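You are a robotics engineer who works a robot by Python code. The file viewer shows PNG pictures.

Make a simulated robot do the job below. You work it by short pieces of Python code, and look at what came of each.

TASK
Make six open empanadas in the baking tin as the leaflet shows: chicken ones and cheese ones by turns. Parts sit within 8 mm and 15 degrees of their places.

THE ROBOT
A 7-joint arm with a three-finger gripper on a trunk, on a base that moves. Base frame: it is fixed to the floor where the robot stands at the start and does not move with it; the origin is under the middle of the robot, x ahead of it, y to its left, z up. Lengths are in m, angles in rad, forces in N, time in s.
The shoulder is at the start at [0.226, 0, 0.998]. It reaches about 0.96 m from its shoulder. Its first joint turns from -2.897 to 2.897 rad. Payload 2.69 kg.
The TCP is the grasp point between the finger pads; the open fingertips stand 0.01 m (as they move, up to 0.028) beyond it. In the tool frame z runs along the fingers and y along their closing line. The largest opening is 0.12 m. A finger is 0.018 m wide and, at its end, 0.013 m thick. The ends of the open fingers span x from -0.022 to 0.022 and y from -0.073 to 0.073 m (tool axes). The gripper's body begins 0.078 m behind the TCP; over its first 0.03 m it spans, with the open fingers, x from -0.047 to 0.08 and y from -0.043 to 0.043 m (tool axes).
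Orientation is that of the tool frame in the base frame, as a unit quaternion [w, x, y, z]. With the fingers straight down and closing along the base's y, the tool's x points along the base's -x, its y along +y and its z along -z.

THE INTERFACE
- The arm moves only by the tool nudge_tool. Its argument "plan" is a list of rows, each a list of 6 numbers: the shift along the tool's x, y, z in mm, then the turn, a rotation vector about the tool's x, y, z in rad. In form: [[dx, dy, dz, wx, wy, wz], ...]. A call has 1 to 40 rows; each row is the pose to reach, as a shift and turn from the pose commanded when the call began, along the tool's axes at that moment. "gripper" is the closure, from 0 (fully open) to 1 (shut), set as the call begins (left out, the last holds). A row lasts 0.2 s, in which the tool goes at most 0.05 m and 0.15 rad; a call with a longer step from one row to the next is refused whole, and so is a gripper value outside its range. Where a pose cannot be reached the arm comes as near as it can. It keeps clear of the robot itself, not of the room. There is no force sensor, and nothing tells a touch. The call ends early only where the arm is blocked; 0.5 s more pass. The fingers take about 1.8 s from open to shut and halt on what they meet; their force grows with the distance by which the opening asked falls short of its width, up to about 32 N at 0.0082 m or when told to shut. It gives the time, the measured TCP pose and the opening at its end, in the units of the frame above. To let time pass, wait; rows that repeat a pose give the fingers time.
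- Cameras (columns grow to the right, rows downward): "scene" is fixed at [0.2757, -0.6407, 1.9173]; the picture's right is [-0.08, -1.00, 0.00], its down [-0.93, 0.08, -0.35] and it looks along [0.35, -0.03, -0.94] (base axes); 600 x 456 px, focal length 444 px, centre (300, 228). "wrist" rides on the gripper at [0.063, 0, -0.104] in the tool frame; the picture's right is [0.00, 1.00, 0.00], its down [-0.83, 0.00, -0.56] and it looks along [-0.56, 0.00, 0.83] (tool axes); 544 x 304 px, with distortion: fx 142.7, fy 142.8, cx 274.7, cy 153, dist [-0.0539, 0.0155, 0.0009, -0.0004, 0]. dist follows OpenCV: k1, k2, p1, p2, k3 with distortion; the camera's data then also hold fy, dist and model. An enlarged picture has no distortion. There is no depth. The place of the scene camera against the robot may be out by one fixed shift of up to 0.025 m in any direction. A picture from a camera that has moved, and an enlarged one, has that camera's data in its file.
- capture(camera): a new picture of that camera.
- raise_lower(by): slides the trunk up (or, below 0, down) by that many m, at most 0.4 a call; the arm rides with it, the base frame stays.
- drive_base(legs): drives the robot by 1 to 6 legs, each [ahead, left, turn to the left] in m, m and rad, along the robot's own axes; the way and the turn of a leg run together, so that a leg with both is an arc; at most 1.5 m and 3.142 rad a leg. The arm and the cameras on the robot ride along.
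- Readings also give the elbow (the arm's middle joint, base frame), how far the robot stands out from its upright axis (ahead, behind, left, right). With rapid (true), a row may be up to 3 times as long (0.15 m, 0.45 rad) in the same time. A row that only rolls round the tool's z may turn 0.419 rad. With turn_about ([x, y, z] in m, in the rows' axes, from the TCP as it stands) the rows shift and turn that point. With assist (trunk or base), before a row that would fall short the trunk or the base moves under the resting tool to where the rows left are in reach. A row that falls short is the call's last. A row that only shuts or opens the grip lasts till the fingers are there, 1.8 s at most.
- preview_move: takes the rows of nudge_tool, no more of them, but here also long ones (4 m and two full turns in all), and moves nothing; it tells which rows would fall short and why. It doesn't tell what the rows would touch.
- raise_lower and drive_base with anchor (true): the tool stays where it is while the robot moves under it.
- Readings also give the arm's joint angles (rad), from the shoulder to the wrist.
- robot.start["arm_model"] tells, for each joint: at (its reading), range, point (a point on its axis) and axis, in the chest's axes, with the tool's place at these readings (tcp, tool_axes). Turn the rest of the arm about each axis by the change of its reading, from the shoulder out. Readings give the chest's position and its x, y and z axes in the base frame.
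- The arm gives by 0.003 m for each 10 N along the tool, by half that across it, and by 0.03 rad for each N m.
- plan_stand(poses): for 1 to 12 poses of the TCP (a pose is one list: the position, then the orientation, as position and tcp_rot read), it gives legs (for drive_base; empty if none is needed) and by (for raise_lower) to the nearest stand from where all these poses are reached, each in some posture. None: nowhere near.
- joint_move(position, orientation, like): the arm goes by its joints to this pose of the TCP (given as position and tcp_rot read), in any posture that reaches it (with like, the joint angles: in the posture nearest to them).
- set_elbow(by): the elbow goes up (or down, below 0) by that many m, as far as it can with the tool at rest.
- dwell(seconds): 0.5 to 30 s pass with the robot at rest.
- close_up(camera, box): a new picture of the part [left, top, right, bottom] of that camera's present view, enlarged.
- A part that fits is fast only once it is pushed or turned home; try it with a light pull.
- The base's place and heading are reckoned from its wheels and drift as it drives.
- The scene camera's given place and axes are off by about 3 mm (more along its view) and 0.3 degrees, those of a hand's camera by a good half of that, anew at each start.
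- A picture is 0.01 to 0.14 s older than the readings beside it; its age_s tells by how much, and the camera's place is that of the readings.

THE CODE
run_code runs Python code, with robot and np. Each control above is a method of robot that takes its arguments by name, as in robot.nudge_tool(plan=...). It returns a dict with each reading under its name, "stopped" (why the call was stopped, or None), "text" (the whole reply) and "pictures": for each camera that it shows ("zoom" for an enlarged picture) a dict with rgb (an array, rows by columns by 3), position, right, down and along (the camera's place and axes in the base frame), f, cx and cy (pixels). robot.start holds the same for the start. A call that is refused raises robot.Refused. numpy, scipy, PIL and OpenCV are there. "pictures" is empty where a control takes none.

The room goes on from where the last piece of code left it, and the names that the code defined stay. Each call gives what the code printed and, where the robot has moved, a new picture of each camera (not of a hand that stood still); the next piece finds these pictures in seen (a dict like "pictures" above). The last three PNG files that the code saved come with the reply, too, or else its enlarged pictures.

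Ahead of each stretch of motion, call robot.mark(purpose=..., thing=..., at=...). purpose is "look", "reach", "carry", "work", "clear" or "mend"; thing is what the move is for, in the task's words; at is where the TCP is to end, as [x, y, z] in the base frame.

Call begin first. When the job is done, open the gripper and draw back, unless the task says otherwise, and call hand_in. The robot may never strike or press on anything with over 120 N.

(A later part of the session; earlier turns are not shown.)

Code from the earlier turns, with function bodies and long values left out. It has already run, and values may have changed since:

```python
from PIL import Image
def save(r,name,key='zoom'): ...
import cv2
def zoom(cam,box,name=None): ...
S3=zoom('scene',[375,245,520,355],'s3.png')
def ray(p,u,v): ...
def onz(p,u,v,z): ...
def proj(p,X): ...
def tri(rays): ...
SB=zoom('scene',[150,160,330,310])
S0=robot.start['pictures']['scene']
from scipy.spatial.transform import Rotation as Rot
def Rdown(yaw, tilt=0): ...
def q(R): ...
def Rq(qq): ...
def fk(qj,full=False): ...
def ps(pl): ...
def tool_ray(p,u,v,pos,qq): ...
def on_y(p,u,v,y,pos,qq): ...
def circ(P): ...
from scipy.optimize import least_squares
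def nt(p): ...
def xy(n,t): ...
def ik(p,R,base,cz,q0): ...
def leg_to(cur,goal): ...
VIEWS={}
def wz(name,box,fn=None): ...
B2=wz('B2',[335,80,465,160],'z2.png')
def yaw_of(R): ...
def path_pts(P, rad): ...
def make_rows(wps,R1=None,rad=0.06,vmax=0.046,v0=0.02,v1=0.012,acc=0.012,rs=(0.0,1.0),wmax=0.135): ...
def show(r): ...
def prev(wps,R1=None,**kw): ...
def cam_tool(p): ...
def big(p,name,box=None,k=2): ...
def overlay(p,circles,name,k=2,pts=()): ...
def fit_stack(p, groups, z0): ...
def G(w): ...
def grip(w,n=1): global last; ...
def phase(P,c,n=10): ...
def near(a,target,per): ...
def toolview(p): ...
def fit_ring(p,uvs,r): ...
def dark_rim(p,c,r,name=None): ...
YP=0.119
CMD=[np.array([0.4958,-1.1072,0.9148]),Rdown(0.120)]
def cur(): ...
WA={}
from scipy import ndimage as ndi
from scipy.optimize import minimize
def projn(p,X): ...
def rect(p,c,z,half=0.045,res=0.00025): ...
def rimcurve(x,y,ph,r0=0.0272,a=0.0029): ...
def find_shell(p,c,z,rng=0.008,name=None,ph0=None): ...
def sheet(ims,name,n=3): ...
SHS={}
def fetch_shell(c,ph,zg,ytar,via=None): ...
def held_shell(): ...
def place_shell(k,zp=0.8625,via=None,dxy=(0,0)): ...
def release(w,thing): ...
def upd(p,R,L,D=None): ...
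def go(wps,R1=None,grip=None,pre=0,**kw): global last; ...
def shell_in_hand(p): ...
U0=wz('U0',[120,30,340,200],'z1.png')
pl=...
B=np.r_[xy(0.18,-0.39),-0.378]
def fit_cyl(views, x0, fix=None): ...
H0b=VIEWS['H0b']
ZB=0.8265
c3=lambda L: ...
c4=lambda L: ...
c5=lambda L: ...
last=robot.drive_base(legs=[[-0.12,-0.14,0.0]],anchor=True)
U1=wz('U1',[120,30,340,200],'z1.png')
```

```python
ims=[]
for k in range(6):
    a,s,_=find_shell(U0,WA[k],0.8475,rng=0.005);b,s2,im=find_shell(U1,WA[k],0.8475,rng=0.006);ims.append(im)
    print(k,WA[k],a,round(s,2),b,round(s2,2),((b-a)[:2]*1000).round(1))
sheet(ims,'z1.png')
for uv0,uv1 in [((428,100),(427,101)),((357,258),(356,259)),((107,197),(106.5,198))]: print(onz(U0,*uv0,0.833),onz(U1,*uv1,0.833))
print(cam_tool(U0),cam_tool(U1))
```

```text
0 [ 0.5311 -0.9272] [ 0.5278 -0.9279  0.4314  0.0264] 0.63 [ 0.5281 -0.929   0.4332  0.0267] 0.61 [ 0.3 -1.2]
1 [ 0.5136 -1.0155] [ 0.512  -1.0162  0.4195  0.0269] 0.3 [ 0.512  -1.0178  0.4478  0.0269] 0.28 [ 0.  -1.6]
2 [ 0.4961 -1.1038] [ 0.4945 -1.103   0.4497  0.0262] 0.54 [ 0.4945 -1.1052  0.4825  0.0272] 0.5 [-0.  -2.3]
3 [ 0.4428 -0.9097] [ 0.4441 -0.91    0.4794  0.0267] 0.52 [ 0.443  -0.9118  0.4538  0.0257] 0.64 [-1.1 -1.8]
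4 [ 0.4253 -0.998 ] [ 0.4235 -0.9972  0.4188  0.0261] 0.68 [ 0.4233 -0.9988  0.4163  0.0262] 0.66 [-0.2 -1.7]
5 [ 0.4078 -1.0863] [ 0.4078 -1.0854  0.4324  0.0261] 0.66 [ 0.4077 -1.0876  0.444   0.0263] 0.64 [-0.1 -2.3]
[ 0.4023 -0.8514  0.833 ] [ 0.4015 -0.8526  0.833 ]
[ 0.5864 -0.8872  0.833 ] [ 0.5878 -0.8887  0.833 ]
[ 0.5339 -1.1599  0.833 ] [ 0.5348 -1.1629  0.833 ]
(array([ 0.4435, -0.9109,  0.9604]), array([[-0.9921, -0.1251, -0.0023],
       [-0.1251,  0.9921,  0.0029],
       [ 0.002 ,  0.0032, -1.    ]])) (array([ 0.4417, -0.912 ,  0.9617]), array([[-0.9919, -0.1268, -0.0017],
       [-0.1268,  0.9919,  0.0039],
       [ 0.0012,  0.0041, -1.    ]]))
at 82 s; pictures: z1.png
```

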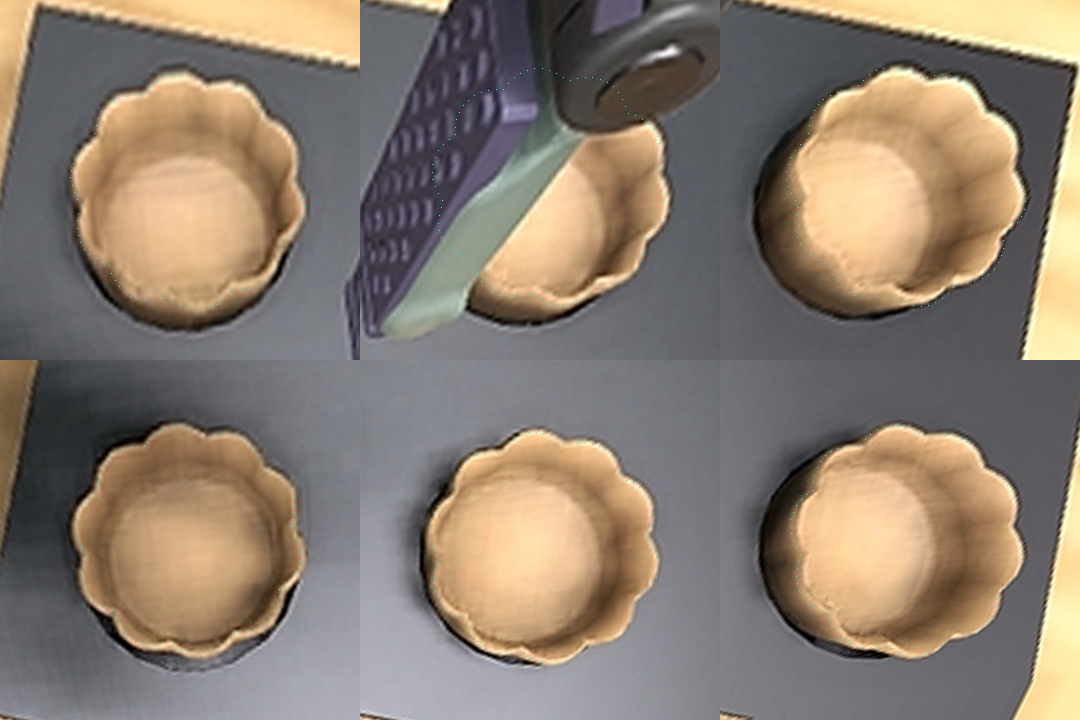

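```python
from scipy.spatial import ConvexHull
SHB={0:np.array([0.5283,-0.9287]),1:np.array([0.512,-1.0172]),2:np.array([0.4945,-1.1047]),3:np.array([0.4435,-0.9113]),4:np.array([0.4235,-0.9985]),5:np.array([0.4077,-1.087])}
DIM={'chicken':(0.021,0.026,0.0025),'cheese':(0.021,0.026,0.0015),'egg':(0.018,0.008,0.001),'tomato':(0.020,0.0075,0.0006),'olive':(0.009,0.011,0.001)}
A48=np.linspace(0,2*np.pi,48,endpoint=False)
def outline(p,x,y,zb,dim,up=1,n=120):
    r,h,c=dim;P=[]
    for rr,zz in ((r-c,0),(r,c),(r,h-c),(r-c,h)): P.append(np.c_[x+rr*np.cos(A48),y+rr*np.sin(A48),np.full(48,zb+up*zz)])
    uv=projn(p,np.vstack(P));H=uv[ConvexHull(uv).vertices];H=np.vstack([H,H[:1]])
    s=np.r_[0,np.cumsum(np.linalg.norm(np.diff(H,axis=0),axis=1))];t=np.linspace(0,s[-1],n,endpoint=False)
    return np.c_[np.interp(t,s,H[:,0]),np.interp(t,s,H[:,1])]
def find_part(p,kind,c,zb,rng=0.006,up=1,freez=False,sig=1.0,dim=None):
    dim=dim or DIM[kind]
    lab=cv2.cvtColor(p['rgb'],cv2.COLOR_RGB2LAB).astype(float);lab[...,0]=25*np.log(lab[...,0]+15)
    gx=np.stack([ndi.gaussian_filter(lab[...,k],sig,order=(0,1)) for k in range(3)],-1);gy=np.stack([ndi.gaussian_filter(lab[...,k],sig,order=(1,0)) for k in range(3)],-1)
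    Jxx,Jxy,Jyy=(gx*gx).sum(-1),(gx*gy).sum(-1),(gy*gy).sum(-1)
    def score(x,y,z):
        C=outline(p,x,y,z,dim,up);T=np.roll(C,-1,0)-np.roll(C,1,0);T/=np.linalg.norm(T,axis=1)[:,None];n=np.stack([T[:,1],-T[:,0]],-1)
        f=lambda A:ndi.map_coordinates(A,[C[:,1],C[:,0]],order=1,mode='constant')
        a,b,d=f(Jxx),f(Jxy),f(Jyy);al=a*n[:,0]**2+2*b*n[:,0]*n[:,1]+d*n[:,1]**2;cr=a+d-al
        return np.mean(np.tanh(np.sqrt(np.maximum(al,0))/8)-np.tanh(np.sqrt(np.maximum(cr,0))/8))
    g=np.arange(-rng,rng+1e-9,0.0007)
    best=max((score(c[0]+dx,c[1]+dy,zb),c[0]+dx,c[1]+dy) for dx in g for dy in g)
    x0=np.r_[best[1:],zb];nd=3 if freez else 2
    mk=lambda u:x0+np.r_[u,np.zeros(3-nd)]*1e-3
    s=minimize(lambda u:-score(*mk(u)),np.zeros(nd),method='Nelder-Mead',options=dict(initial_simplex=np.r_[np.zeros((1,nd)),np.eye(nd)*0.6],xatol=0.02,fatol=1e-5))
    v=mk(s.x);C=outline(p,*v,dim,up);m=C.mean(0);hw=max(np.ptp(C[:,0]),np.ptp(C[:,1]))*0.7;k=300/(2*hw)
    M=np.array([[k,0,150-k*m[0]],[0,k,150-k*m[1]]]);im=cv2.warpAffine(p['rgb'],M,(300,300),flags=cv2.INTER_CUBIC)
    for u in C[::2]: cv2.circle(im,tuple(int(round(a)) for a in M@np.r_[u,1]),1,(255,0,255),-1)
    return v,-s.fun,im
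guess={'chicken1':(244,82),'chicken2':(193,158),'chicken3':(362,377),'cheese1':(316,129),'cheese2':(271,194),'cheese3':(407,295),'egg1':(236,267),'egg2':(339,249),'egg3':(286,326),'tomato1':(138,252),'tomato2':(407,178),'tomato3':(463,218)}
PS={};ims=[]
for k,uv in guess.items():
    kind=k[:-1];c=onz(SB,*uv,ZB+DIM[kind][1]/2);v,s,im=find_part(SB,kind,c,ZB,rng=0.003);PS[k]=v[:2];ims.append(im);print(k,v,round(s,2))
sheet(ims,'z1.png',4)
def clearance(c,yaw,w,others):
    R=Rdown(yaw)[:2,:2];m=1
    for o,r in others:
        d=R.T@(np.array(o[:2])-c[:2])
        for (xh,y0,y1) in ((0.022,w/2,w/2+0.016),(0.009,-w/2-0.016,-w/2)):
            m=min(m,np.hypot(max(abs(d[0])-xh,0),max(y0-d[1],d[1]-y1,0))-r)
    return m
left=list(PS)
for k in list(PS):
    oth=[(PS[j],DIM[j[:-1]][0]) for j in left if j!=k];w=2*DIM[k[:-1]][0]+0.016
    print(k,[int(1000*clearance(PS[k],y,w,oth)) for y in np.arange(-0.2,1.7,0.2)]);left.remove(k)
```

```text
chicken1 [ 0.8131 -0.4738  0.8265] 0.74
chicken2 [ 0.7442 -0.4278  0.8265] 0.73
chicken3 [ 0.5408 -0.564   0.8265] 0.76
cheese1 [ 0.7642 -0.5352  0.8265] 0.75
cheese2 [ 0.7061 -0.4944  0.8265] 0.75
cheese3 [ 0.6071 -0.6047  0.8265] 0.74
egg1 [ 0.6469 -0.4622  0.8265] 0.65
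egg2 [ 0.6559 -0.5493  0.8265] 0.62
egg3 [ 0.5918 -0.5028  0.8265] 0.63
tomato1 [ 0.6669 -0.3793  0.8265] 0.88
tomato2 [ 0.7163 -0.611   0.8265] 0.88
tomato3 [ 0.6758 -0.6567  0.8265] 0.89
chicken1 [15, 22, 17, 12, 12, 15, 16, 14, 11, 13]
chicken2 [10, 15, 22, 22, 21, 24, 26, 24, 21, 22]
chicken3 [11, 15, 22, 19, 13, 10, 11, 10, 12, 18]
cheese1 [22, 15, 6, 0, 0, 4, 4, 2, 0, 2]
cheese2 [16, 19, 11, 3, 0, 1, 4, 3, 0, 0]
cheese3 [6, 10, 18, 25, 21, 20, 20, 20, 24, 27]
egg1 [19, 20, 17, 19, 23, 29, 23, 17, 9, 4]
egg2 [32, 24, 17, 14, 14, 18, 19, 16, 13, 15]
egg3 [77, 77, 79, 84, 91, 98, 102, 102, 105, 98]
tomato1 [173, 171, 172, 171, 172, 176, 181, 187, 195, 202]
tomato2 [3, 11, 19, 26, 31, 29, 22, 15, 9, 2]
tomato3 [1000, 1000, 1000, 1000, 1000, 1000, 1000, 1000, 1000, 1000]
at 82 s; pictures: z1.png
```

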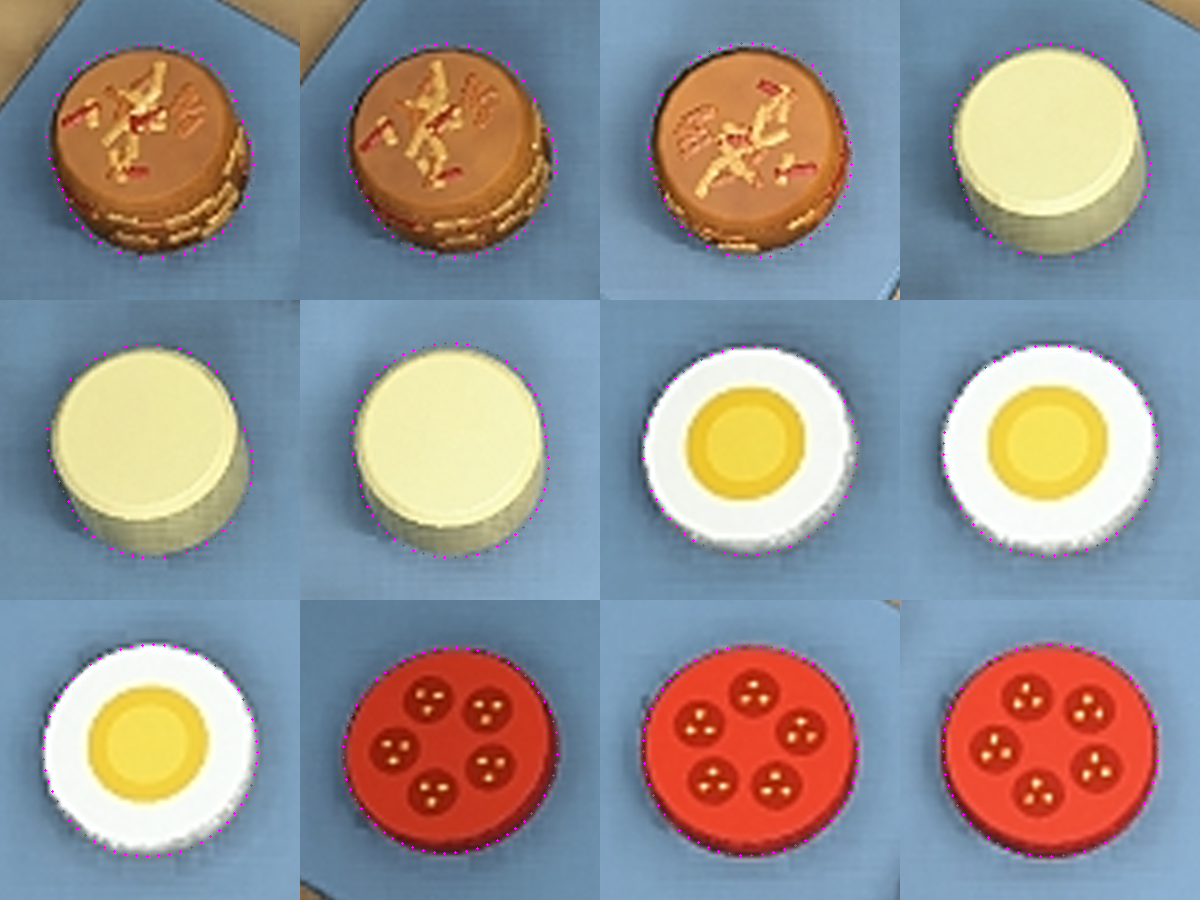

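```python
CMD[0]=0.5*(np.array(last['position'])+CMD[0])
OFFB=np.array([-0.0042,0.0])
def ext(g): return 0.028-(g/2-0.008)**2/(2*0.083)
def arc_to(tgt,yaw,w=None,ztr=0.935,via=None,v1=0.008,v0=0.02,R=None):
    p0,_=cur();wp=[];rad=[]
    if p0[2]<ztr-0.015: wp.append(np.r_[p0[:2],ztr]);rad.append(0.038)
    if via is not None: wp.append(np.r_[via,ztr+0.005]);rad.append(0.15)
    wp+=[np.r_[tgt[:2],max(ztr,tgt[2]+0.02)],np.array(tgt,float)];rad.append(0.036)
    return go(wp,Rdown(yaw),grip=None if w is None else G(w),rad=rad,rs=(0.08,0.88),v0=v0,v1=v1,acc=0.010)
def look(kind,c,zb,box=(225,85,325,160),rng=0.005,freez=False,name='z1.png'):
    p=wz('look',list(box));v,s,im=find_part(p,kind,c,zb,rng=rng,freez=freez,sig=1.5)
    a,R=cam_tool(p);d=R.T@(v-a);print(kind,'at',v,'score',round(s,2),'cam tcp',a,'in tool mm',(d*1000).round(1))
    if name:
        o=p['rgb'].copy();h=o.shape[0];Image.fromarray(np.hstack([o,cv2.resize(im,(h,h))])).save(name)
    return v,a,p
c=PS['chicken1']+OFFB
robot.mark(purpose='reach',thing='chicken',at=[float(c[0]),float(c[1]),0.871])
arc_to(np.r_[c,0.895],YP,w=0.060,ztr=0.95)
v,a,p=look('chicken',c,ZB);v2,_,_=look('chicken',c,ZB,freez=True,name='z2.png')
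```

```text
t 85.9 pos [0.8081, -0.4736, 0.8963] yaw 0.122 zax [-0.     0.004 -1.   ] gap 0.0602 q [-1.204, 1.777, 1.461, 1.422, 1.384, 1.71, 2.398] elb [0.4985, -0.2943, 1.0759] trunk [-0.576, 0.038] stopped None
  rows 17 err mm [-0.8  0.2  1.3]
chicken at [ 0.8065 -0.4717  0.8265] score 0.32 cam tcp [ 0.8073 -0.4734  0.8962] in tool mm [ 0.5  1.8 69.7]
chicken at [ 0.8115 -0.472   0.8172] score 0.56 cam tcp [ 0.8073 -0.4734  0.8962] in tool mm [-4.4  0.8 79. ]
at 86 s; pictures: scene, wrist, z1.png, z2.png
```

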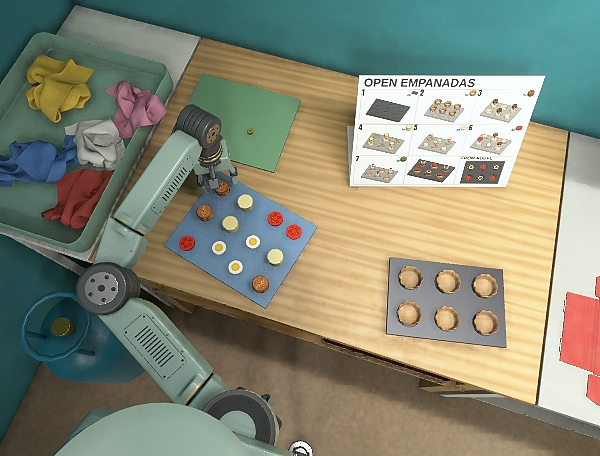

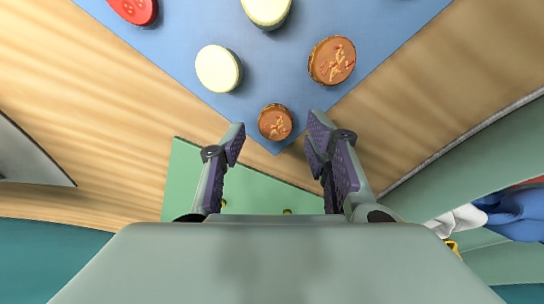

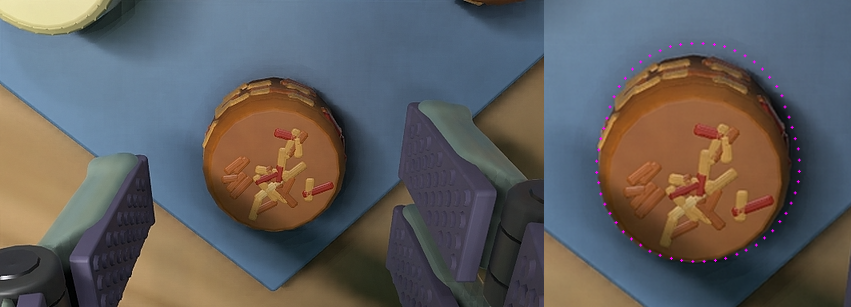

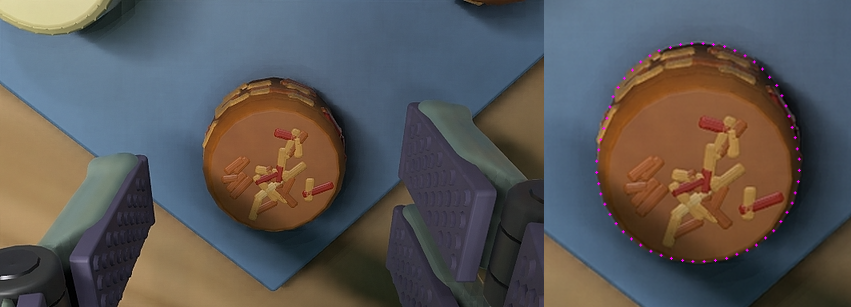

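```python
cor=[(np.array([1.0775,-0.5274,0.849]),np.array([1.0703,-0.5248,0.849])),
(np.r_[SHS[2][:2],0.843],np.array([0.8915,-0.2980,0.8425])),(np.r_[SHS[3][:2],0.843],np.array([0.8604,-0.3768,0.8425])),
(np.r_[SHS[4][:2],0.843],np.array([0.7892,-0.2575,0.8425])),(np.r_[SHS[5][:2],0.843],np.array([0.7582,-0.3370,0.8425])),
(onz(S3,49,367,0.833),np.array([0.4030,-0.8508,0.833])),(onz(S3,62,50,0.833),np.array([0.5874,-0.8873,0.833])),(onz(S3,529,101,0.833),np.array([0.5339,-1.1599,0.833])),
(onz(S3,448,173,0.833),np.r_[WA[2],0.833]),(onz(S3,452,326,0.833),np.r_[WA[5],0.833])]
def adj(p,x):
    t=dict(p);Rr=Rot.from_rotvec(x[3:6]).as_matrix();t['position']=p['position']+x[:3]
    for k in ('right','down','along'): t[k]=Rr@p[k]
    return t
def f(x):
    t=adj(S0,x);return np.r_[np.concatenate([(onz(t,*proj(S0,a),b[2])-b)[:2]/0.001 for a,b in cor]),x[:3]/0.02,x[3:]/0.005]
s=least_squares(f,np.zeros(6));SX=s.x;print(SX,s.fun[:20].round(1))
SBc=adj(SB,SX)
for k in PS:
    kind=k[:-1];z=ZB+DIM[kind][1]/2;n=onz(SBc,*proj(SB,np.r_[PS[k],z]),z);print(k,n[:2],((n[:2]-PS[k])*1000).round(1))
V1=wz('V1',[180,25,260,105],'z1.png');V2=wz('V2',[290,20,380,100],'z2.png');V3=wz('V3',[95,0,185,50],'z3.png');VL=VIEWS['look']
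print('corner',tri([ray(VL,277,291),ray(SBc,238,34)]),tri([ray(H0b,128,185),ray(SBc,238,34)]),tri([ray(H0b,128,185),ray(VL,277,291)]))
print('corner NL',tri([ray(H0b,394,267),ray(SBc,68,259)]),tri([ray(B2,501,145),ray(SBc,68,259)]))
print('tomato1',tri([ray(VIEWS['X1'],271,144),ray(SBc,138,251)]),tri([ray(VIEWS['X1'],271,144),ray(H0b,466,192)]))
```

```text
[ 0.0052  0.0035 -0.0199 -0.0005 -0.0013  0.002 ] [-0.5 -0.   0.7 -0.3 -0.3 -0.1  0.4 -0.  -0.4  0.9 -0.3 -1.   0.9 -0.1  0.9 -1.2 -0.7  0.9 -0.5  1.1]
chicken1 [ 0.8098 -0.4727] [-3.3  1.1]
chicken2 [ 0.742  -0.4277] [-2.2  0.1]
chicken3 [ 0.5424 -0.5618] [1.7 2.1]
cheese1 [ 0.7619 -0.5331] [-2.3  2.1]
cheese2 [ 0.7047 -0.4932] [-1.4  1.2]
cheese3 [ 0.6076 -0.6017] [0.6 3. ]
egg1 [ 0.6466 -0.4616] [-0.3  0.5]
egg2 [ 0.6556 -0.5472] [-0.3  2.1]
egg3 [ 0.5925 -0.5016] [0.7 1.1]
tomato1 [ 0.6661 -0.3802] [-0.9 -0.9]
tomato2 [ 0.7151 -0.6077] [-1.2  3.3]
tomato3 [ 0.6754 -0.6526] [-0.4  4.1]
corner (array([ 0.8756, -0.4625,  0.8109]), [np.float64(0.0006187939990943512), np.float64(0.0006187939990944415)]) (array([ 0.8678, -0.4651,  0.8246]), [np.float64(0.00012063221462616395), np.float64(0.00012063221462622586)]) (array([ 0.8671, -0.4638,  0.8234]), [np.float64(0.000600552792364012), np.float64(0.0006005527923640349)])
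corner NL (array([ 0.667 , -0.3201,  0.8252]), [np.float64(0.00044519551562848014), np.float64(0.00044519551562849857)]) (array([ 0.6632, -0.3221,  0.8322]), [np.float64(0.0011307941371136668), np.float64(0.001130794137113983)])
tomato1 (array([ 0.6658, -0.3823,  0.835 ]), [np.float64(0.0011894867827681155), np.float64(0.0011894867827678699)]) (array([ 0.6667, -0.3832,  0.8354]), [np.float64(0.0004075288504457936), np.float64(0.00040752885044585907)])
at 86 s; pictures: z1.png, z2.png, z3.png
```

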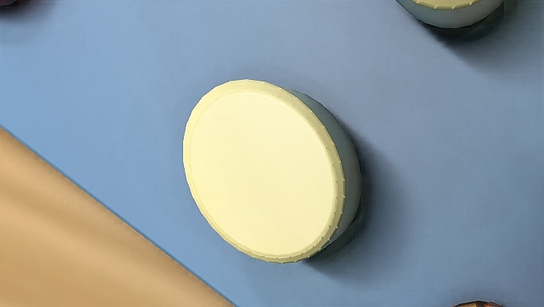

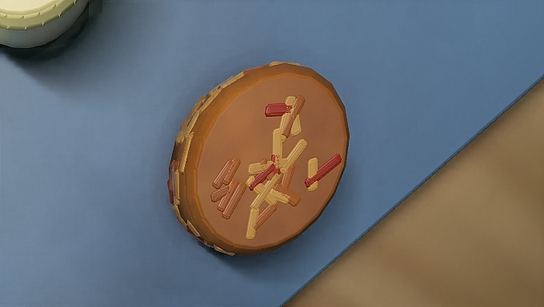

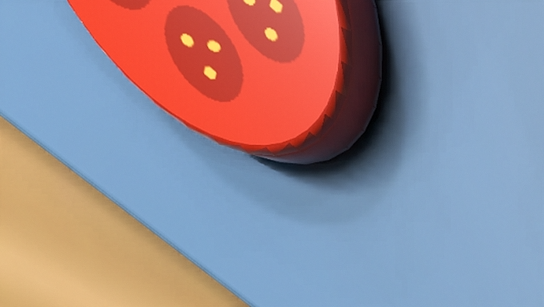

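```python
for a,b in [((268,177),(303,421)),((318,188),(262,505)),((284,134),(378,408))]: print(tri([ray(VL,*a),ray(H0b,*c3([b])[0])]))
for a,b in [((262,177),(637,522)),((323,170),(621,590)),((277,109),(726,488))]: print(tri([ray(V2,*a),ray(H0b,*c3([b])[0])]))
ZB=0.825
ims=[]
for dim in [(0.0205,0.026,0.0025),(0.020,0.026,0.0025),(0.020,0.024,0.0025),(0.020,0.025,0.0025)]:
    o=[]
    for p,c in ((VL,(0.808,-0.472)),(V2,(0.741,-0.428)),(H0b,(0.741,-0.428)),(SBc,(0.742,-0.428))):
        v,s,im=find_part(p,'chicken',c,ZB,rng=0.004,dim=dim,sig=1.3);o.append((v[:2],round(float(s),2)))
        if dim==(0.020,0.025,0.0025): ims.append(im)
    print(dim,o)
for dim in [(0.0205,0.026,0.0015),(0.020,0.026,0.0015),(0.020,0.024,0.0015),(0.020,0.025,0.0015)]:
    o=[]
    for p,c in ((V1,(0.761,-0.533)),(SBc,(0.762,-0.533)),(H0b,(0.704,-0.493)),(SBc,(0.704,-0.493))):
        v,s,im=find_part(p,'cheese',c,ZB,rng=0.004,dim=dim,sig=1.3);o.append((v[:2],round(float(s),2)))
        if dim==(0.020,0.025,0.0015): ims.append(im)
    print(dim,o)
sheet(ims,'z1.png',4)
```

```text
(array([ 0.8097, -0.4737,  0.8518]), [np.float64(4.410863607562501e-05), np.float64(4.41086360756334e-05)])
(array([ 0.8116, -0.459 ,  0.8512]), [np.float64(0.0002635625009784574), np.float64(0.00026356250097848933)])
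(array([ 0.7971, -0.4709,  0.8515]), [np.float64(5.497313081173459e-05), np.float64(5.497313081173032e-05)])
(array([ 0.7421, -0.428 ,  0.8518]), [np.float64(7.219202190058896e-05), np.float64(7.21920219004802e-05)])
(array([ 0.7389, -0.4133,  0.852 ]), [np.float64(0.00046951424522068185), np.float64(0.00046951424522065176)])
(array([ 0.7287, -0.4292,  0.8515]), [np.float64(7.743215938846342e-05), np.float64(7.743215938844165e-05)])
(0.0205, 0.026, 0.0025) [(array([ 0.8079, -0.4722]), 0.43), (array([ 0.7401, -0.4274]), 0.53), (array([ 0.7396, -0.4266]), 0.68), (array([ 0.7426, -0.4275]), 0.74)]
(0.02, 0.026, 0.0025) [(array([ 0.8084, -0.4724]), 0.57), (array([ 0.7397, -0.4273]), 0.61), (array([ 0.7395, -0.4267]), 0.67), (array([ 0.7425, -0.4275]), 0.78)]
(0.02, 0.024, 0.0025) [(array([ 0.809 , -0.4726]), 0.53), (array([ 0.7393, -0.4266]), 0.58), (array([ 0.736 , -0.4249]), 0.65), (array([ 0.743 , -0.4273]), 0.79)]
(0.02, 0.025, 0.0025) [(array([ 0.8086, -0.4724]), 0.57), (array([ 0.7395, -0.4271]), 0.6), (array([ 0.737 , -0.4253]), 0.64), (array([ 0.7428, -0.4274]), 0.79)]
(0.0205, 0.026, 0.0015) [(array([ 0.7602, -0.533 ]), 0.5), (array([ 0.7624, -0.533 ]), 0.74), (array([ 0.7028, -0.4936]), 0.16), (array([ 0.7051, -0.4931]), 0.74)]
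(0.02, 0.026, 0.0015) [(array([ 0.76  , -0.5336]), 0.64), (array([ 0.7623, -0.533 ]), 0.78), (array([ 0.7037, -0.4932]), 0.16), (array([ 0.7051, -0.4931]), 0.78)]
(0.02, 0.024, 0.0015) [(array([ 0.7602, -0.5344]), 0.56), (array([ 0.7628, -0.533 ]), 0.79), (array([ 0.7013, -0.4924]), 0.17), (array([ 0.7055, -0.4929]), 0.79)]
(0.02, 0.025, 0.0015) [(array([ 0.7601, -0.5339]), 0.61), (array([ 0.7626, -0.533 ]), 0.79), (array([ 0.7014, -0.4925]), 0.17), (array([ 0.7053, -0.493 ]), 0.79)]
at 86 s; pictures: z1.png
```

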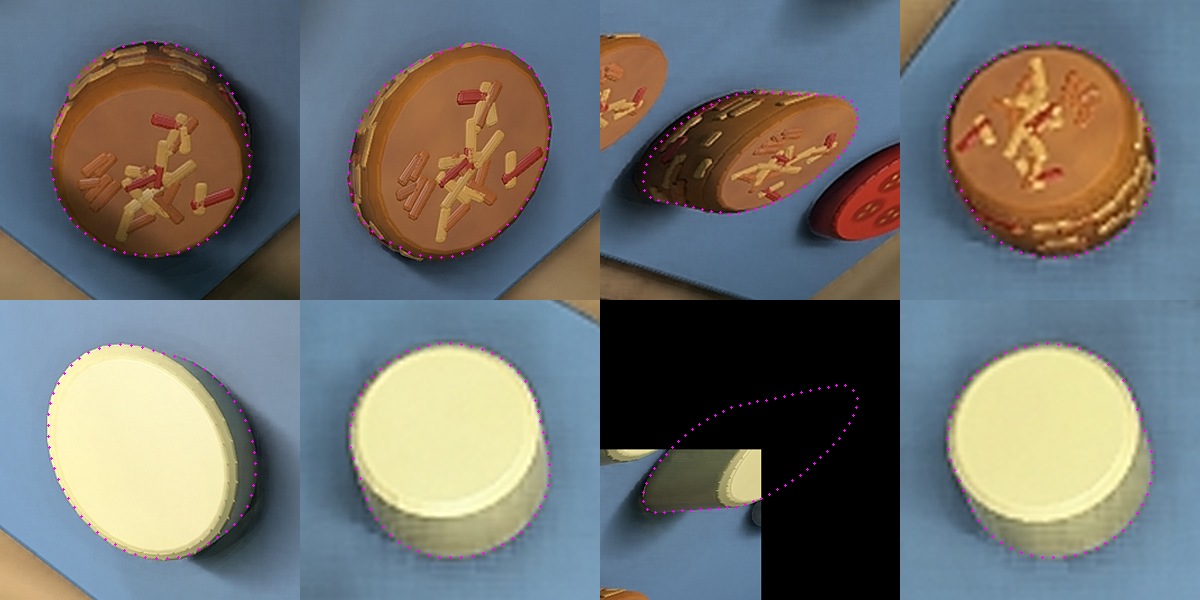

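```python
DIM.update(chicken=(0.020,0.026,0.0025),cheese=(0.020,0.026,0.0018),egg=(0.0175,0.008,0.001),tomato=(0.0195,0.008,0.0008))
PB={}
for k in PS:
    kind=k[:-1];z=ZB+DIM[kind][1]/2;n=onz(SBc,*proj(SB,np.r_[PS[k],z+.0015]),z);PB[k]=find_part(SBc,kind,n,ZB,rng=0.002)[0][:2]+[-0.0018,0]
print(PB)
p0,_=cur();go([np.array([p0[0]+0.0018,p0[1],0.8693])],Rdown(YP))
grip(0.0365)
def inhand(kind,zb_tool,name='z1.png',freez=True):
    p=wz('held',[225,90,325,165]);t=toolview(p)
    v,s,im=find_part(t,kind,(0.001,0.001),zb_tool,rng=0.005,up=-1,sig=1.5);print('in hand',(v*1000).round(1),round(s,2))
    if freez: v2,s2,_=find_part(t,kind,v,zb_tool,rng=0.001,up=-1,sig=1.5,freez=True);print('   free z',(v2*1000).round(1),round(s2,2))
    o=p['rgb'].copy();h=o.shape[0];Image.fromarray(np.hstack([o,cv2.resize(im,(h,h))])).save(name);return v
hv=inhand('chicken',cam_tool(wz('tmp',[225,90,325,165]))[0][2]-ZB)
```

```text
{'chicken1': array([ 0.8087, -0.4726]), 'chicken2': array([ 0.7408, -0.4276]), 'chicken3': array([ 0.541 , -0.5618]), 'cheese1': array([ 0.7606, -0.533 ]), 'cheese2': array([ 0.7033, -0.4931]), 'cheese3': array([ 0.6061, -0.6017]), 'egg1': array([ 0.6453, -0.4615]), 'egg2': array([ 0.6543, -0.5472]), 'egg3': array([ 0.5911, -0.5015]), 'tomato1': array([ 0.6646, -0.3799]), 'tomato2': array([ 0.7136, -0.6078]), 'tomato3': array([ 0.674 , -0.6527])}
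t 86.8 pos [0.8086, -0.4725, 0.8688] yaw 0.120 zax [-0.     0.004 -1.   ] gap 0.0602 q [-1.21, 1.742, 1.489, 1.442, 1.414, 1.676, 2.393] elb [0.4974, -0.2921, 1.0598] trunk [-0.576, 0.038] stopped None
  rows 2 err mm [-1.5  1.2 -0.5]
t 87.5 pos [0.8091, -0.4723, 0.8688] yaw 0.122 zax [-0.     0.004 -1.   ] gap 0.039 q [-1.208, 1.742, 1.489, 1.44, 1.414, 1.676, 2.393] elb [0.4986, -0.2908, 1.0636] trunk [-0.576, 0.038] stopped None
in hand [ 0.5  0.8 44.1] 0.47
   free z [ 0.   0.6 45.2] 0.48
at 88 s; pictures: scene, wrist, z1.png
```

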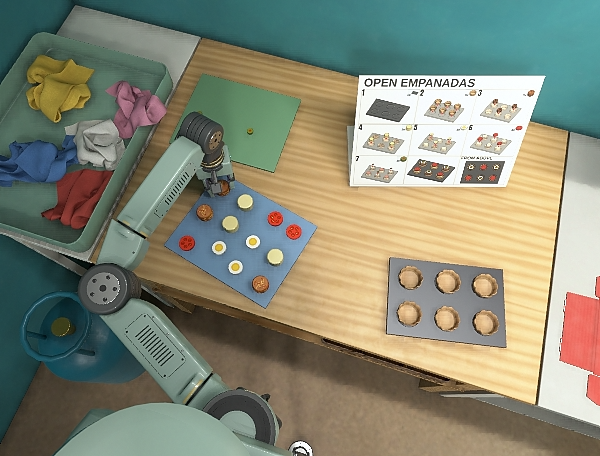

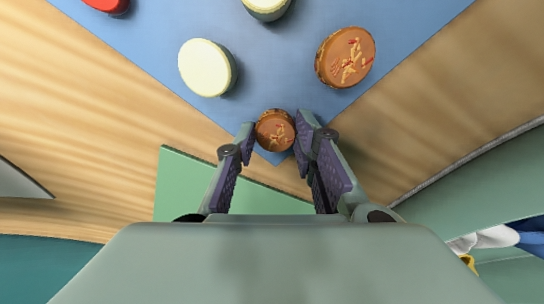

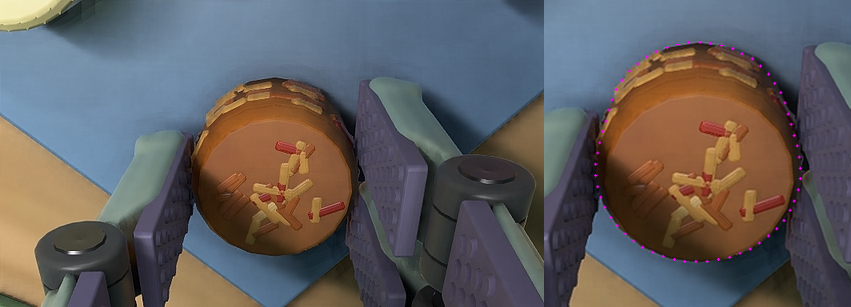

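```python
def tcp_for(c,hv):
    R=Rdown(YP);return c-(R@np.r_[hv[:2],0])[:2]+[0.0005,0.0]
def shell_look(k,hv,name='z1.png'):
    p=wz('sl',[225,80,325,160]);v,s,im=find_shell(p,SHB[k],0.8475,rng=0.005,ph0=np.radians(24.8))
    a,R=cam_tool(p);obj=a+R@np.r_[hv[:2],a[2]-0.8475];d=v[:2]-obj[:2]
    print('shell',v,round(s,2),'cam tcp',a,'needed shift mm',(d*1000).round(1))
    o=p['rgb'].copy();h=o.shape[0];Image.fromarray(np.hstack([o,cv2.resize(im,(h,h))])).save(name);return d,v
t=tcp_for(SHB[2],hv);robot.mark(purpose='carry',thing='chicken',at=[float(t[0]),float(t[1]),0.8765])
arc_to(np.r_[t,0.903],YP,ztr=0.94,v0=0.015)
d,v=shell_look(2,hv)
```

```text
t 92.1 pos [0.4971, -1.1048, 0.9021] yaw 0.120 zax [-0.     0.004 -1.   ] gap 0.039 q [0.195, 1.874, 1.649, 1.115, 1.264, 1.639, 1.332] elb [0.5019, -0.7467, 1.1029] trunk [-0.576, 0.038] stopped None
  rows 21 err mm [ 1.5  0.6 -0.9]
shell [ 0.4977 -1.1066  0.4453  0.0265] 0.34 cam tcp [ 0.4964 -1.1055  0.9036] needed shift mm [ 1.9 -2.1]
at 92 s; pictures: scene, wrist, z1.png
```

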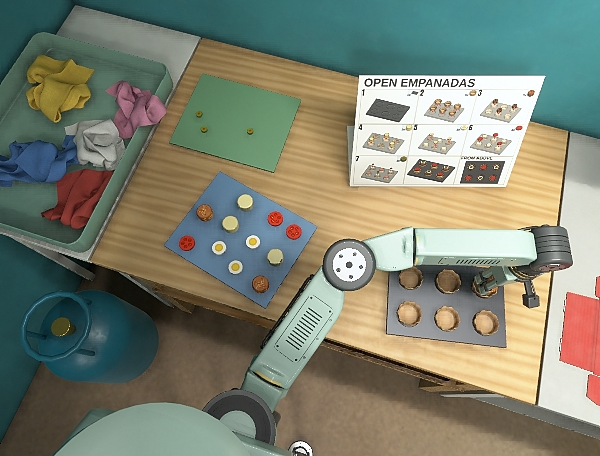

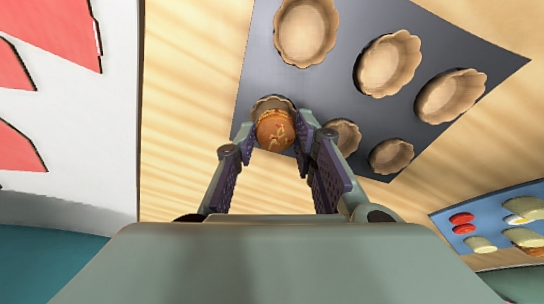

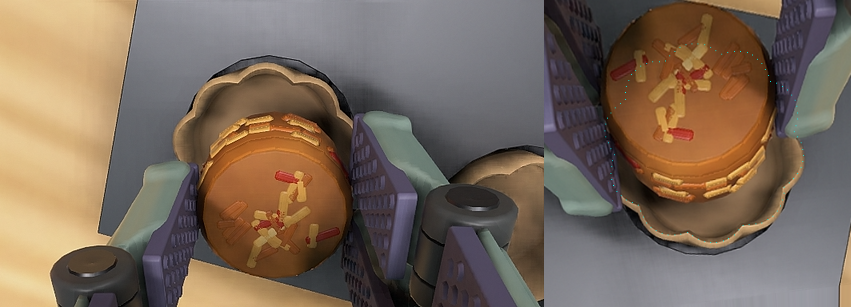

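```python
p=wz('nb',[260,0,430,110])
for k in (5,4): 
    v5,s,_=find_shell(p,SHB[k],0.8475,rng=0.005);print(k,v5,round(s,2),((v5[:2]-SHB[k])*1000).round(1))
p0,_=cur();go([np.array([p0[0]+0.0005,p0[1]-0.0018,0.8765])],Rdown(YP),v1=0.006,acc=0.008)
d,v=shell_look(2,hv)
```

```text
5 [ 0.4086 -1.0891  0.4467  0.0261] 0.57 [ 0.9 -2.1]
4 [ 0.4248 -0.9993  0.4262  0.0265] 0.69 [ 1.3 -0.8]
t 93.1 pos [0.4978, -1.1069, 0.877] yaw 0.120 zax [-0.     0.004 -1.   ] gap 0.039 q [0.194, 1.841, 1.667, 1.129, 1.285, 1.604, 1.326] elb [0.508, -0.746, 1.0919] trunk [-0.576, 0.038] stopped None
  rows 3 err mm [ 0.6 -0.1  0.5]
shell [ 0.4965 -1.1077  0.4448  0.0265] 0.36 cam tcp [ 0.4976 -1.1089  0.8781] needed shift mm [-0.5  0.5]
at 93 s; pictures: scene, wrist, z1.png
```

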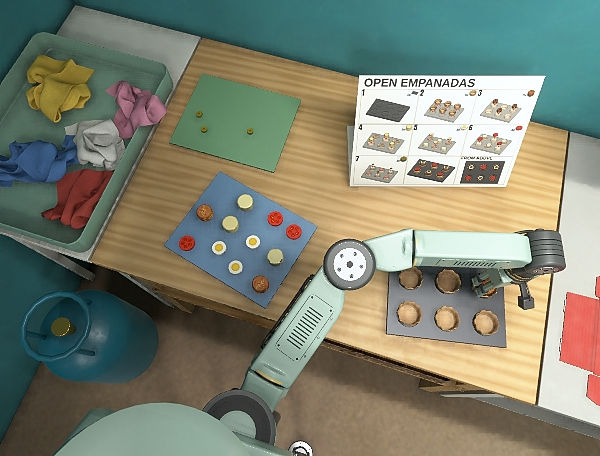

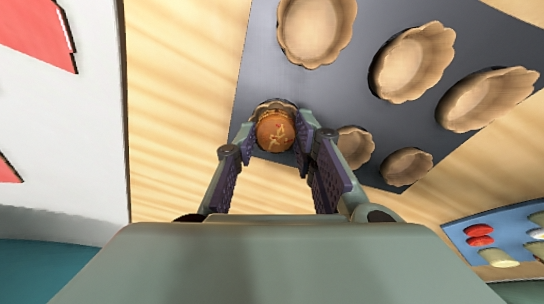

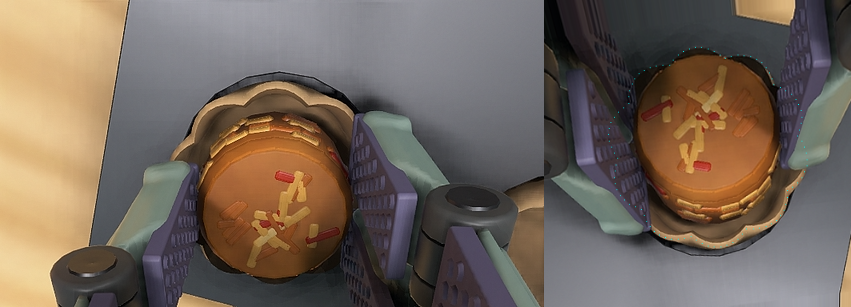

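```python
def top_ring(p,c,z,r,rng=0.005):
    v,s,im=find_part(p,None,c,z,rng=rng,dim=(r,0.0002,0.0001),sig=1.3);return v,s,im
release(0.058,'chicken')
p=wz('rel',[225,80,325,160],'z1.png');print(cam_tool(p)[0]);print(find_shell(p,SHB[2],0.8475,rng=0.005)[:2])
pts=[(284,176),(320,236)]
for zb in (0.826,0.8275,0.829): print(find_part(p,'chicken',(0.497,-1.107),zb,rng=0.004,sig=1.5)[:2])
```

```text
t 93.8 pos [0.4977, -1.1069, 0.877] yaw 0.120 zax [-0.     0.004 -1.   ] gap 0.0579 q [0.194, 1.841, 1.667, 1.129, 1.285, 1.604, 1.326] elb [0.508, -0.746, 1.0919] trunk [-0.576, 0.038] stopped None
[ 0.4975 -1.1089  0.8781]
(array([ 0.497 , -1.1078,  0.4456,  0.0257]), np.float64(0.6870375629912524))
(array([ 0.4971, -1.1082,  0.826 ]), np.float64(0.46321121311938157))
(array([ 0.4962, -1.1082,  0.8275]), np.float64(0.4121017832559648))
(array([ 0.495 , -1.1084,  0.829 ]), np.float64(0.3748899581309518))
at 94 s; pictures: scene, wrist, z1.png
```

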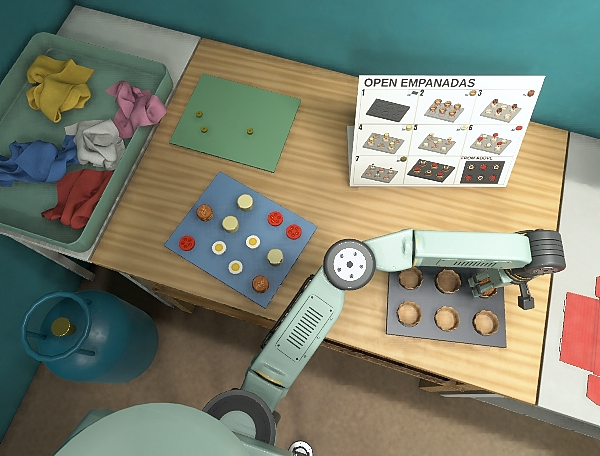

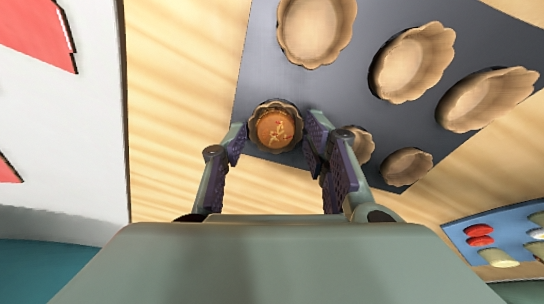

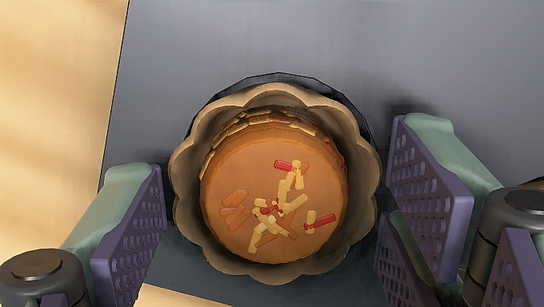

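```python
SHB={0:np.array([0.5295,-0.9295]),1:np.array([0.5135,-1.019]),2:np.array([0.4965,-1.1075]),3:np.array([0.4445,-0.912]),4:np.array([0.4248,-0.9995]),5:np.array([0.4086,-1.089])}
def fetch(key,zg,w,ask,yaw=YP,via=None,tolx=0.003,tolz=0.002,ztr=0.93,zb=None):
    kind=key[:-1];zb=zb or ZB;c=PB[key];t=c-(Rdown(yaw)@[0.0005,0.001,0])[:2]+[0.0005,0]
    robot.mark(purpose='reach',thing=kind,at=[float(t[0]),float(t[1]),zg])
    arc_to(np.r_[t,zg],yaw,w=w,via=via,ztr=ztr)
    v,a,p=look(kind,c,zb,box=(225,90,325,165),name='z2.png');R=CMD[1];d=R.T@(v-a)
    zm=0.5*(a[2]-0.0005+last['position'][2])
    if abs(d[0]-0.0005)>tolx or abs(d[1]-0.001)>0.005 or abs(zm-zg)>tolz:
        print('NOT GRIPPED: off',d,zm-zg);return None
    grip(ask);return inhand(kind,a[2]-zb)
hv=fetch('chicken2',0.8693,None,0.0365)
```

```text
t 98.5 pos [0.7412, -0.4291, 0.8692] yaw 0.120 zax [-0.002  0.004 -1.   ] gap 0.0579 q [-1.436, 1.712, 1.419, 1.702, 1.41, 1.703, 2.354] elb [0.4403, -0.2357, 1.0539] trunk [-0.576, 0.038] stopped None
  rows 21 err mm [-0.7 -0.6 -0.1]
chicken at [ 0.7412 -0.4289  0.825 ] score 0.49 cam tcp [ 0.7406 -0.4302  0.8704] in tool mm [-0.8  1.1 45.5]
t 99.6 pos [0.7412, -0.4292, 0.8691] yaw 0.122 zax [-0.002  0.004 -1.   ] gap 0.0398 q [-1.436, 1.712, 1.419, 1.702, 1.41, 1.703, 2.354] elb [0.4403, -0.2357, 1.0539] trunk [-0.576, 0.038] stopped None
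in hand [-0.8  0.5 45.4] 0.46
   free z [-0.6  0.6 45. ] 0.47
at 100 s; pictures: scene, wrist, z2.png, z1.png
```

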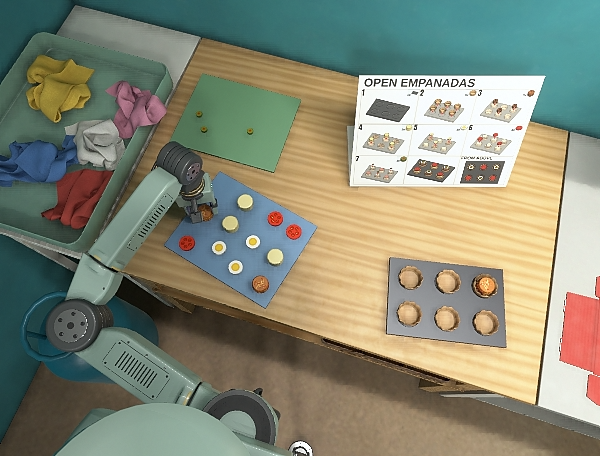

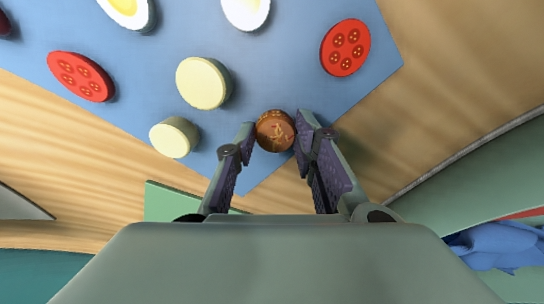

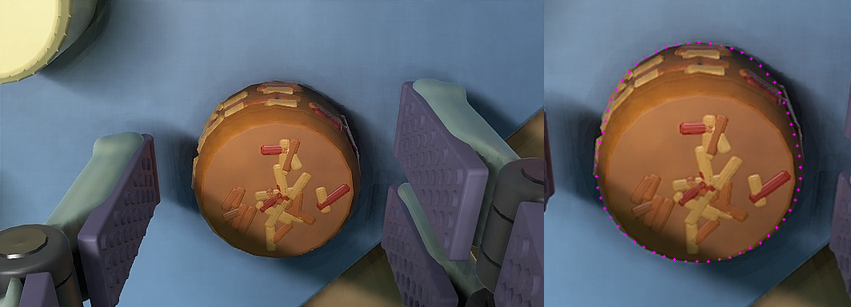

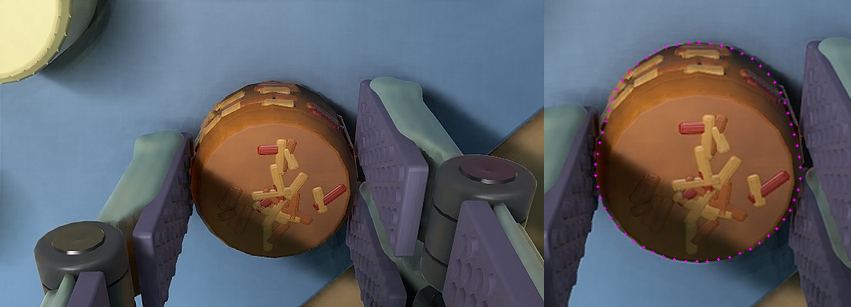

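```python
def put_filling(kind,k,hv,via=None):
    t=tcp_for(SHB[k],hv);robot.mark(purpose='carry',thing=kind,at=[float(t[0]),float(t[1]),0.876])
    arc_to(np.r_[t,0.876],YP,ztr=0.945,v0=0.015,v1=0.006,via=via)
    d,v=shell_look(k,hv,'z2.png')
    if np.abs(d).max()>0.0028: print('NOT RELEASED');return
    release(0.058,kind)
    p=wz('rel',[225,80,325,160],'z1.png');vs=find_shell(p,SHB[k],0.8475,rng=0.005)[0];vp=find_part(p,kind,vs,0.827,rng=0.004,sig=1.5)
    print(cam_tool(p)[0],'shell',vs,'part',vp[0],round(vp[1],2));return vp[0]
FB={2:np.array([0.4965,-1.108])}
r=put_filling('chicken',0,hv)
```

```text
t 103.5 pos [0.5295, -0.9311, 0.8769] yaw 0.120 zax [-0.002  0.004 -1.   ] gap 0.0398 q [-0.358, 1.894, 1.541, 1.768, 1.246, 1.539, 1.232] elb [0.5758, -0.5703, 1.1137] trunk [-0.576, 0.038] stopped None
  rows 18 err mm [ 0.3 -1.   0.9]
shell [ 0.527  -0.9294  0.4176  0.0271] 0.26 cam tcp [ 0.5292 -0.9309  0.8769] needed shift mm [-2.9  0.8]
NOT RELEASED
at 104 s; pictures: scene, wrist, z2.png
```

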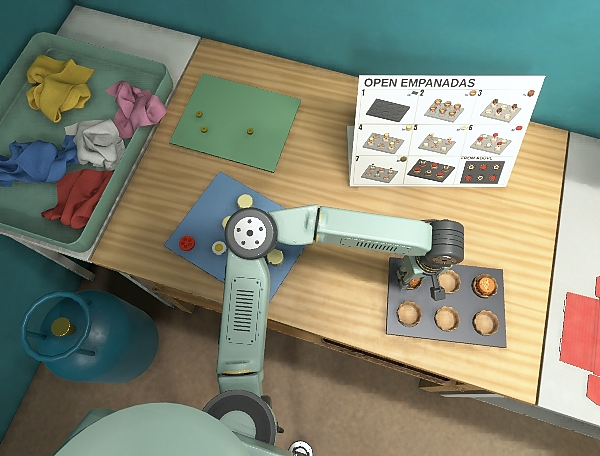

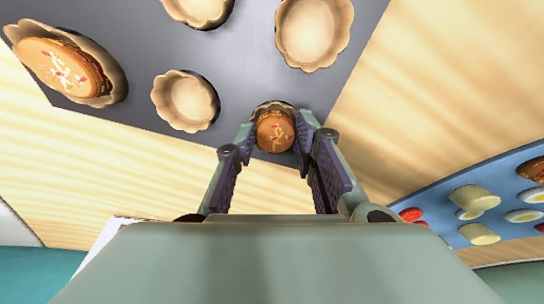

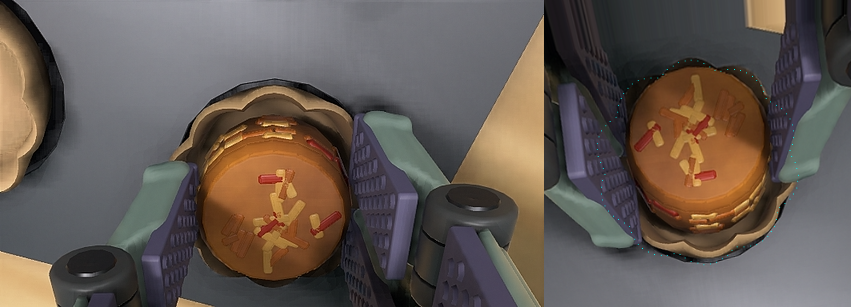

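```python
def after_release(kind,k):
    p=wz('rel',[225,80,325,160],'z3.png');vs=find_shell(p,SHB[k],0.8475,rng=0.005)[0];vp=find_part(p,kind,vs,0.827,rng=0.004,sig=1.5)
    print(cam_tool(p)[0],'shell',vs,'part',vp[0],round(vp[1],2));FB[k]=vp[0][:2]
release(0.058,'chicken');after_release('chicken',0)
c=PB['chicken3'];p0,_=cur()
r=prev([np.r_[p0[:2],0.93],np.r_[c,0.93],np.r_[c,0.869]],Rdown(YP),rad=0.037)
if 'every row' in r['text']: hv=fetch('chicken3',0.8693,None,0.0365)
```

```text
t 104.3 pos [0.5296, -0.9309, 0.8769] yaw 0.122 zax [-0.002  0.004 -1.   ] gap 0.058 q [-0.36, 1.894, 1.541, 1.768, 1.246, 1.539, 1.232] elb [0.5751, -0.5701, 1.1147] trunk [-0.576, 0.038] stopped None
[ 0.5295 -0.9307  0.877 ] shell [ 0.5292 -0.9306  0.4422  0.0256] part [ 0.5284 -0.9304  0.827 ] 0.4
13 every row is in reach
t 107.3 pos [0.5413, -0.561, 0.8671] yaw 0.122 zax [-0.002 -0.002 -1.   ] gap 0.058 q [-1.499, 1.71, 1.265, 2.398, 1.248, 1.669, 1.703] elb [0.418, -0.2229, 1.0566] trunk [-0.576, 0.038] stopped None
  rows 13 err mm [-0.8  1.8 -2.2]
chicken at [ 0.5397 -0.5617  0.825 ] score 0.54 cam tcp [ 0.5392 -0.562   0.8682] in tool mm [-0.7  0.3 43.2]
t 108.1 pos [0.5416, -0.5615, 0.8693] yaw 0.122 zax [-0.002 -0.002 -1.   ] gap 0.0396 q [-1.499, 1.71, 1.262, 2.398, 1.246, 1.67, 1.703] elb [0.418, -0.2229, 1.0566] trunk [-0.576, 0.038] stopped None
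in hand [-0.3  0.8 43.2] 0.47
   free z [-0.9  0.6 44.6] 0.49
at 108 s; pictures: scene, wrist, z3.png, z2.png, z1.png
```

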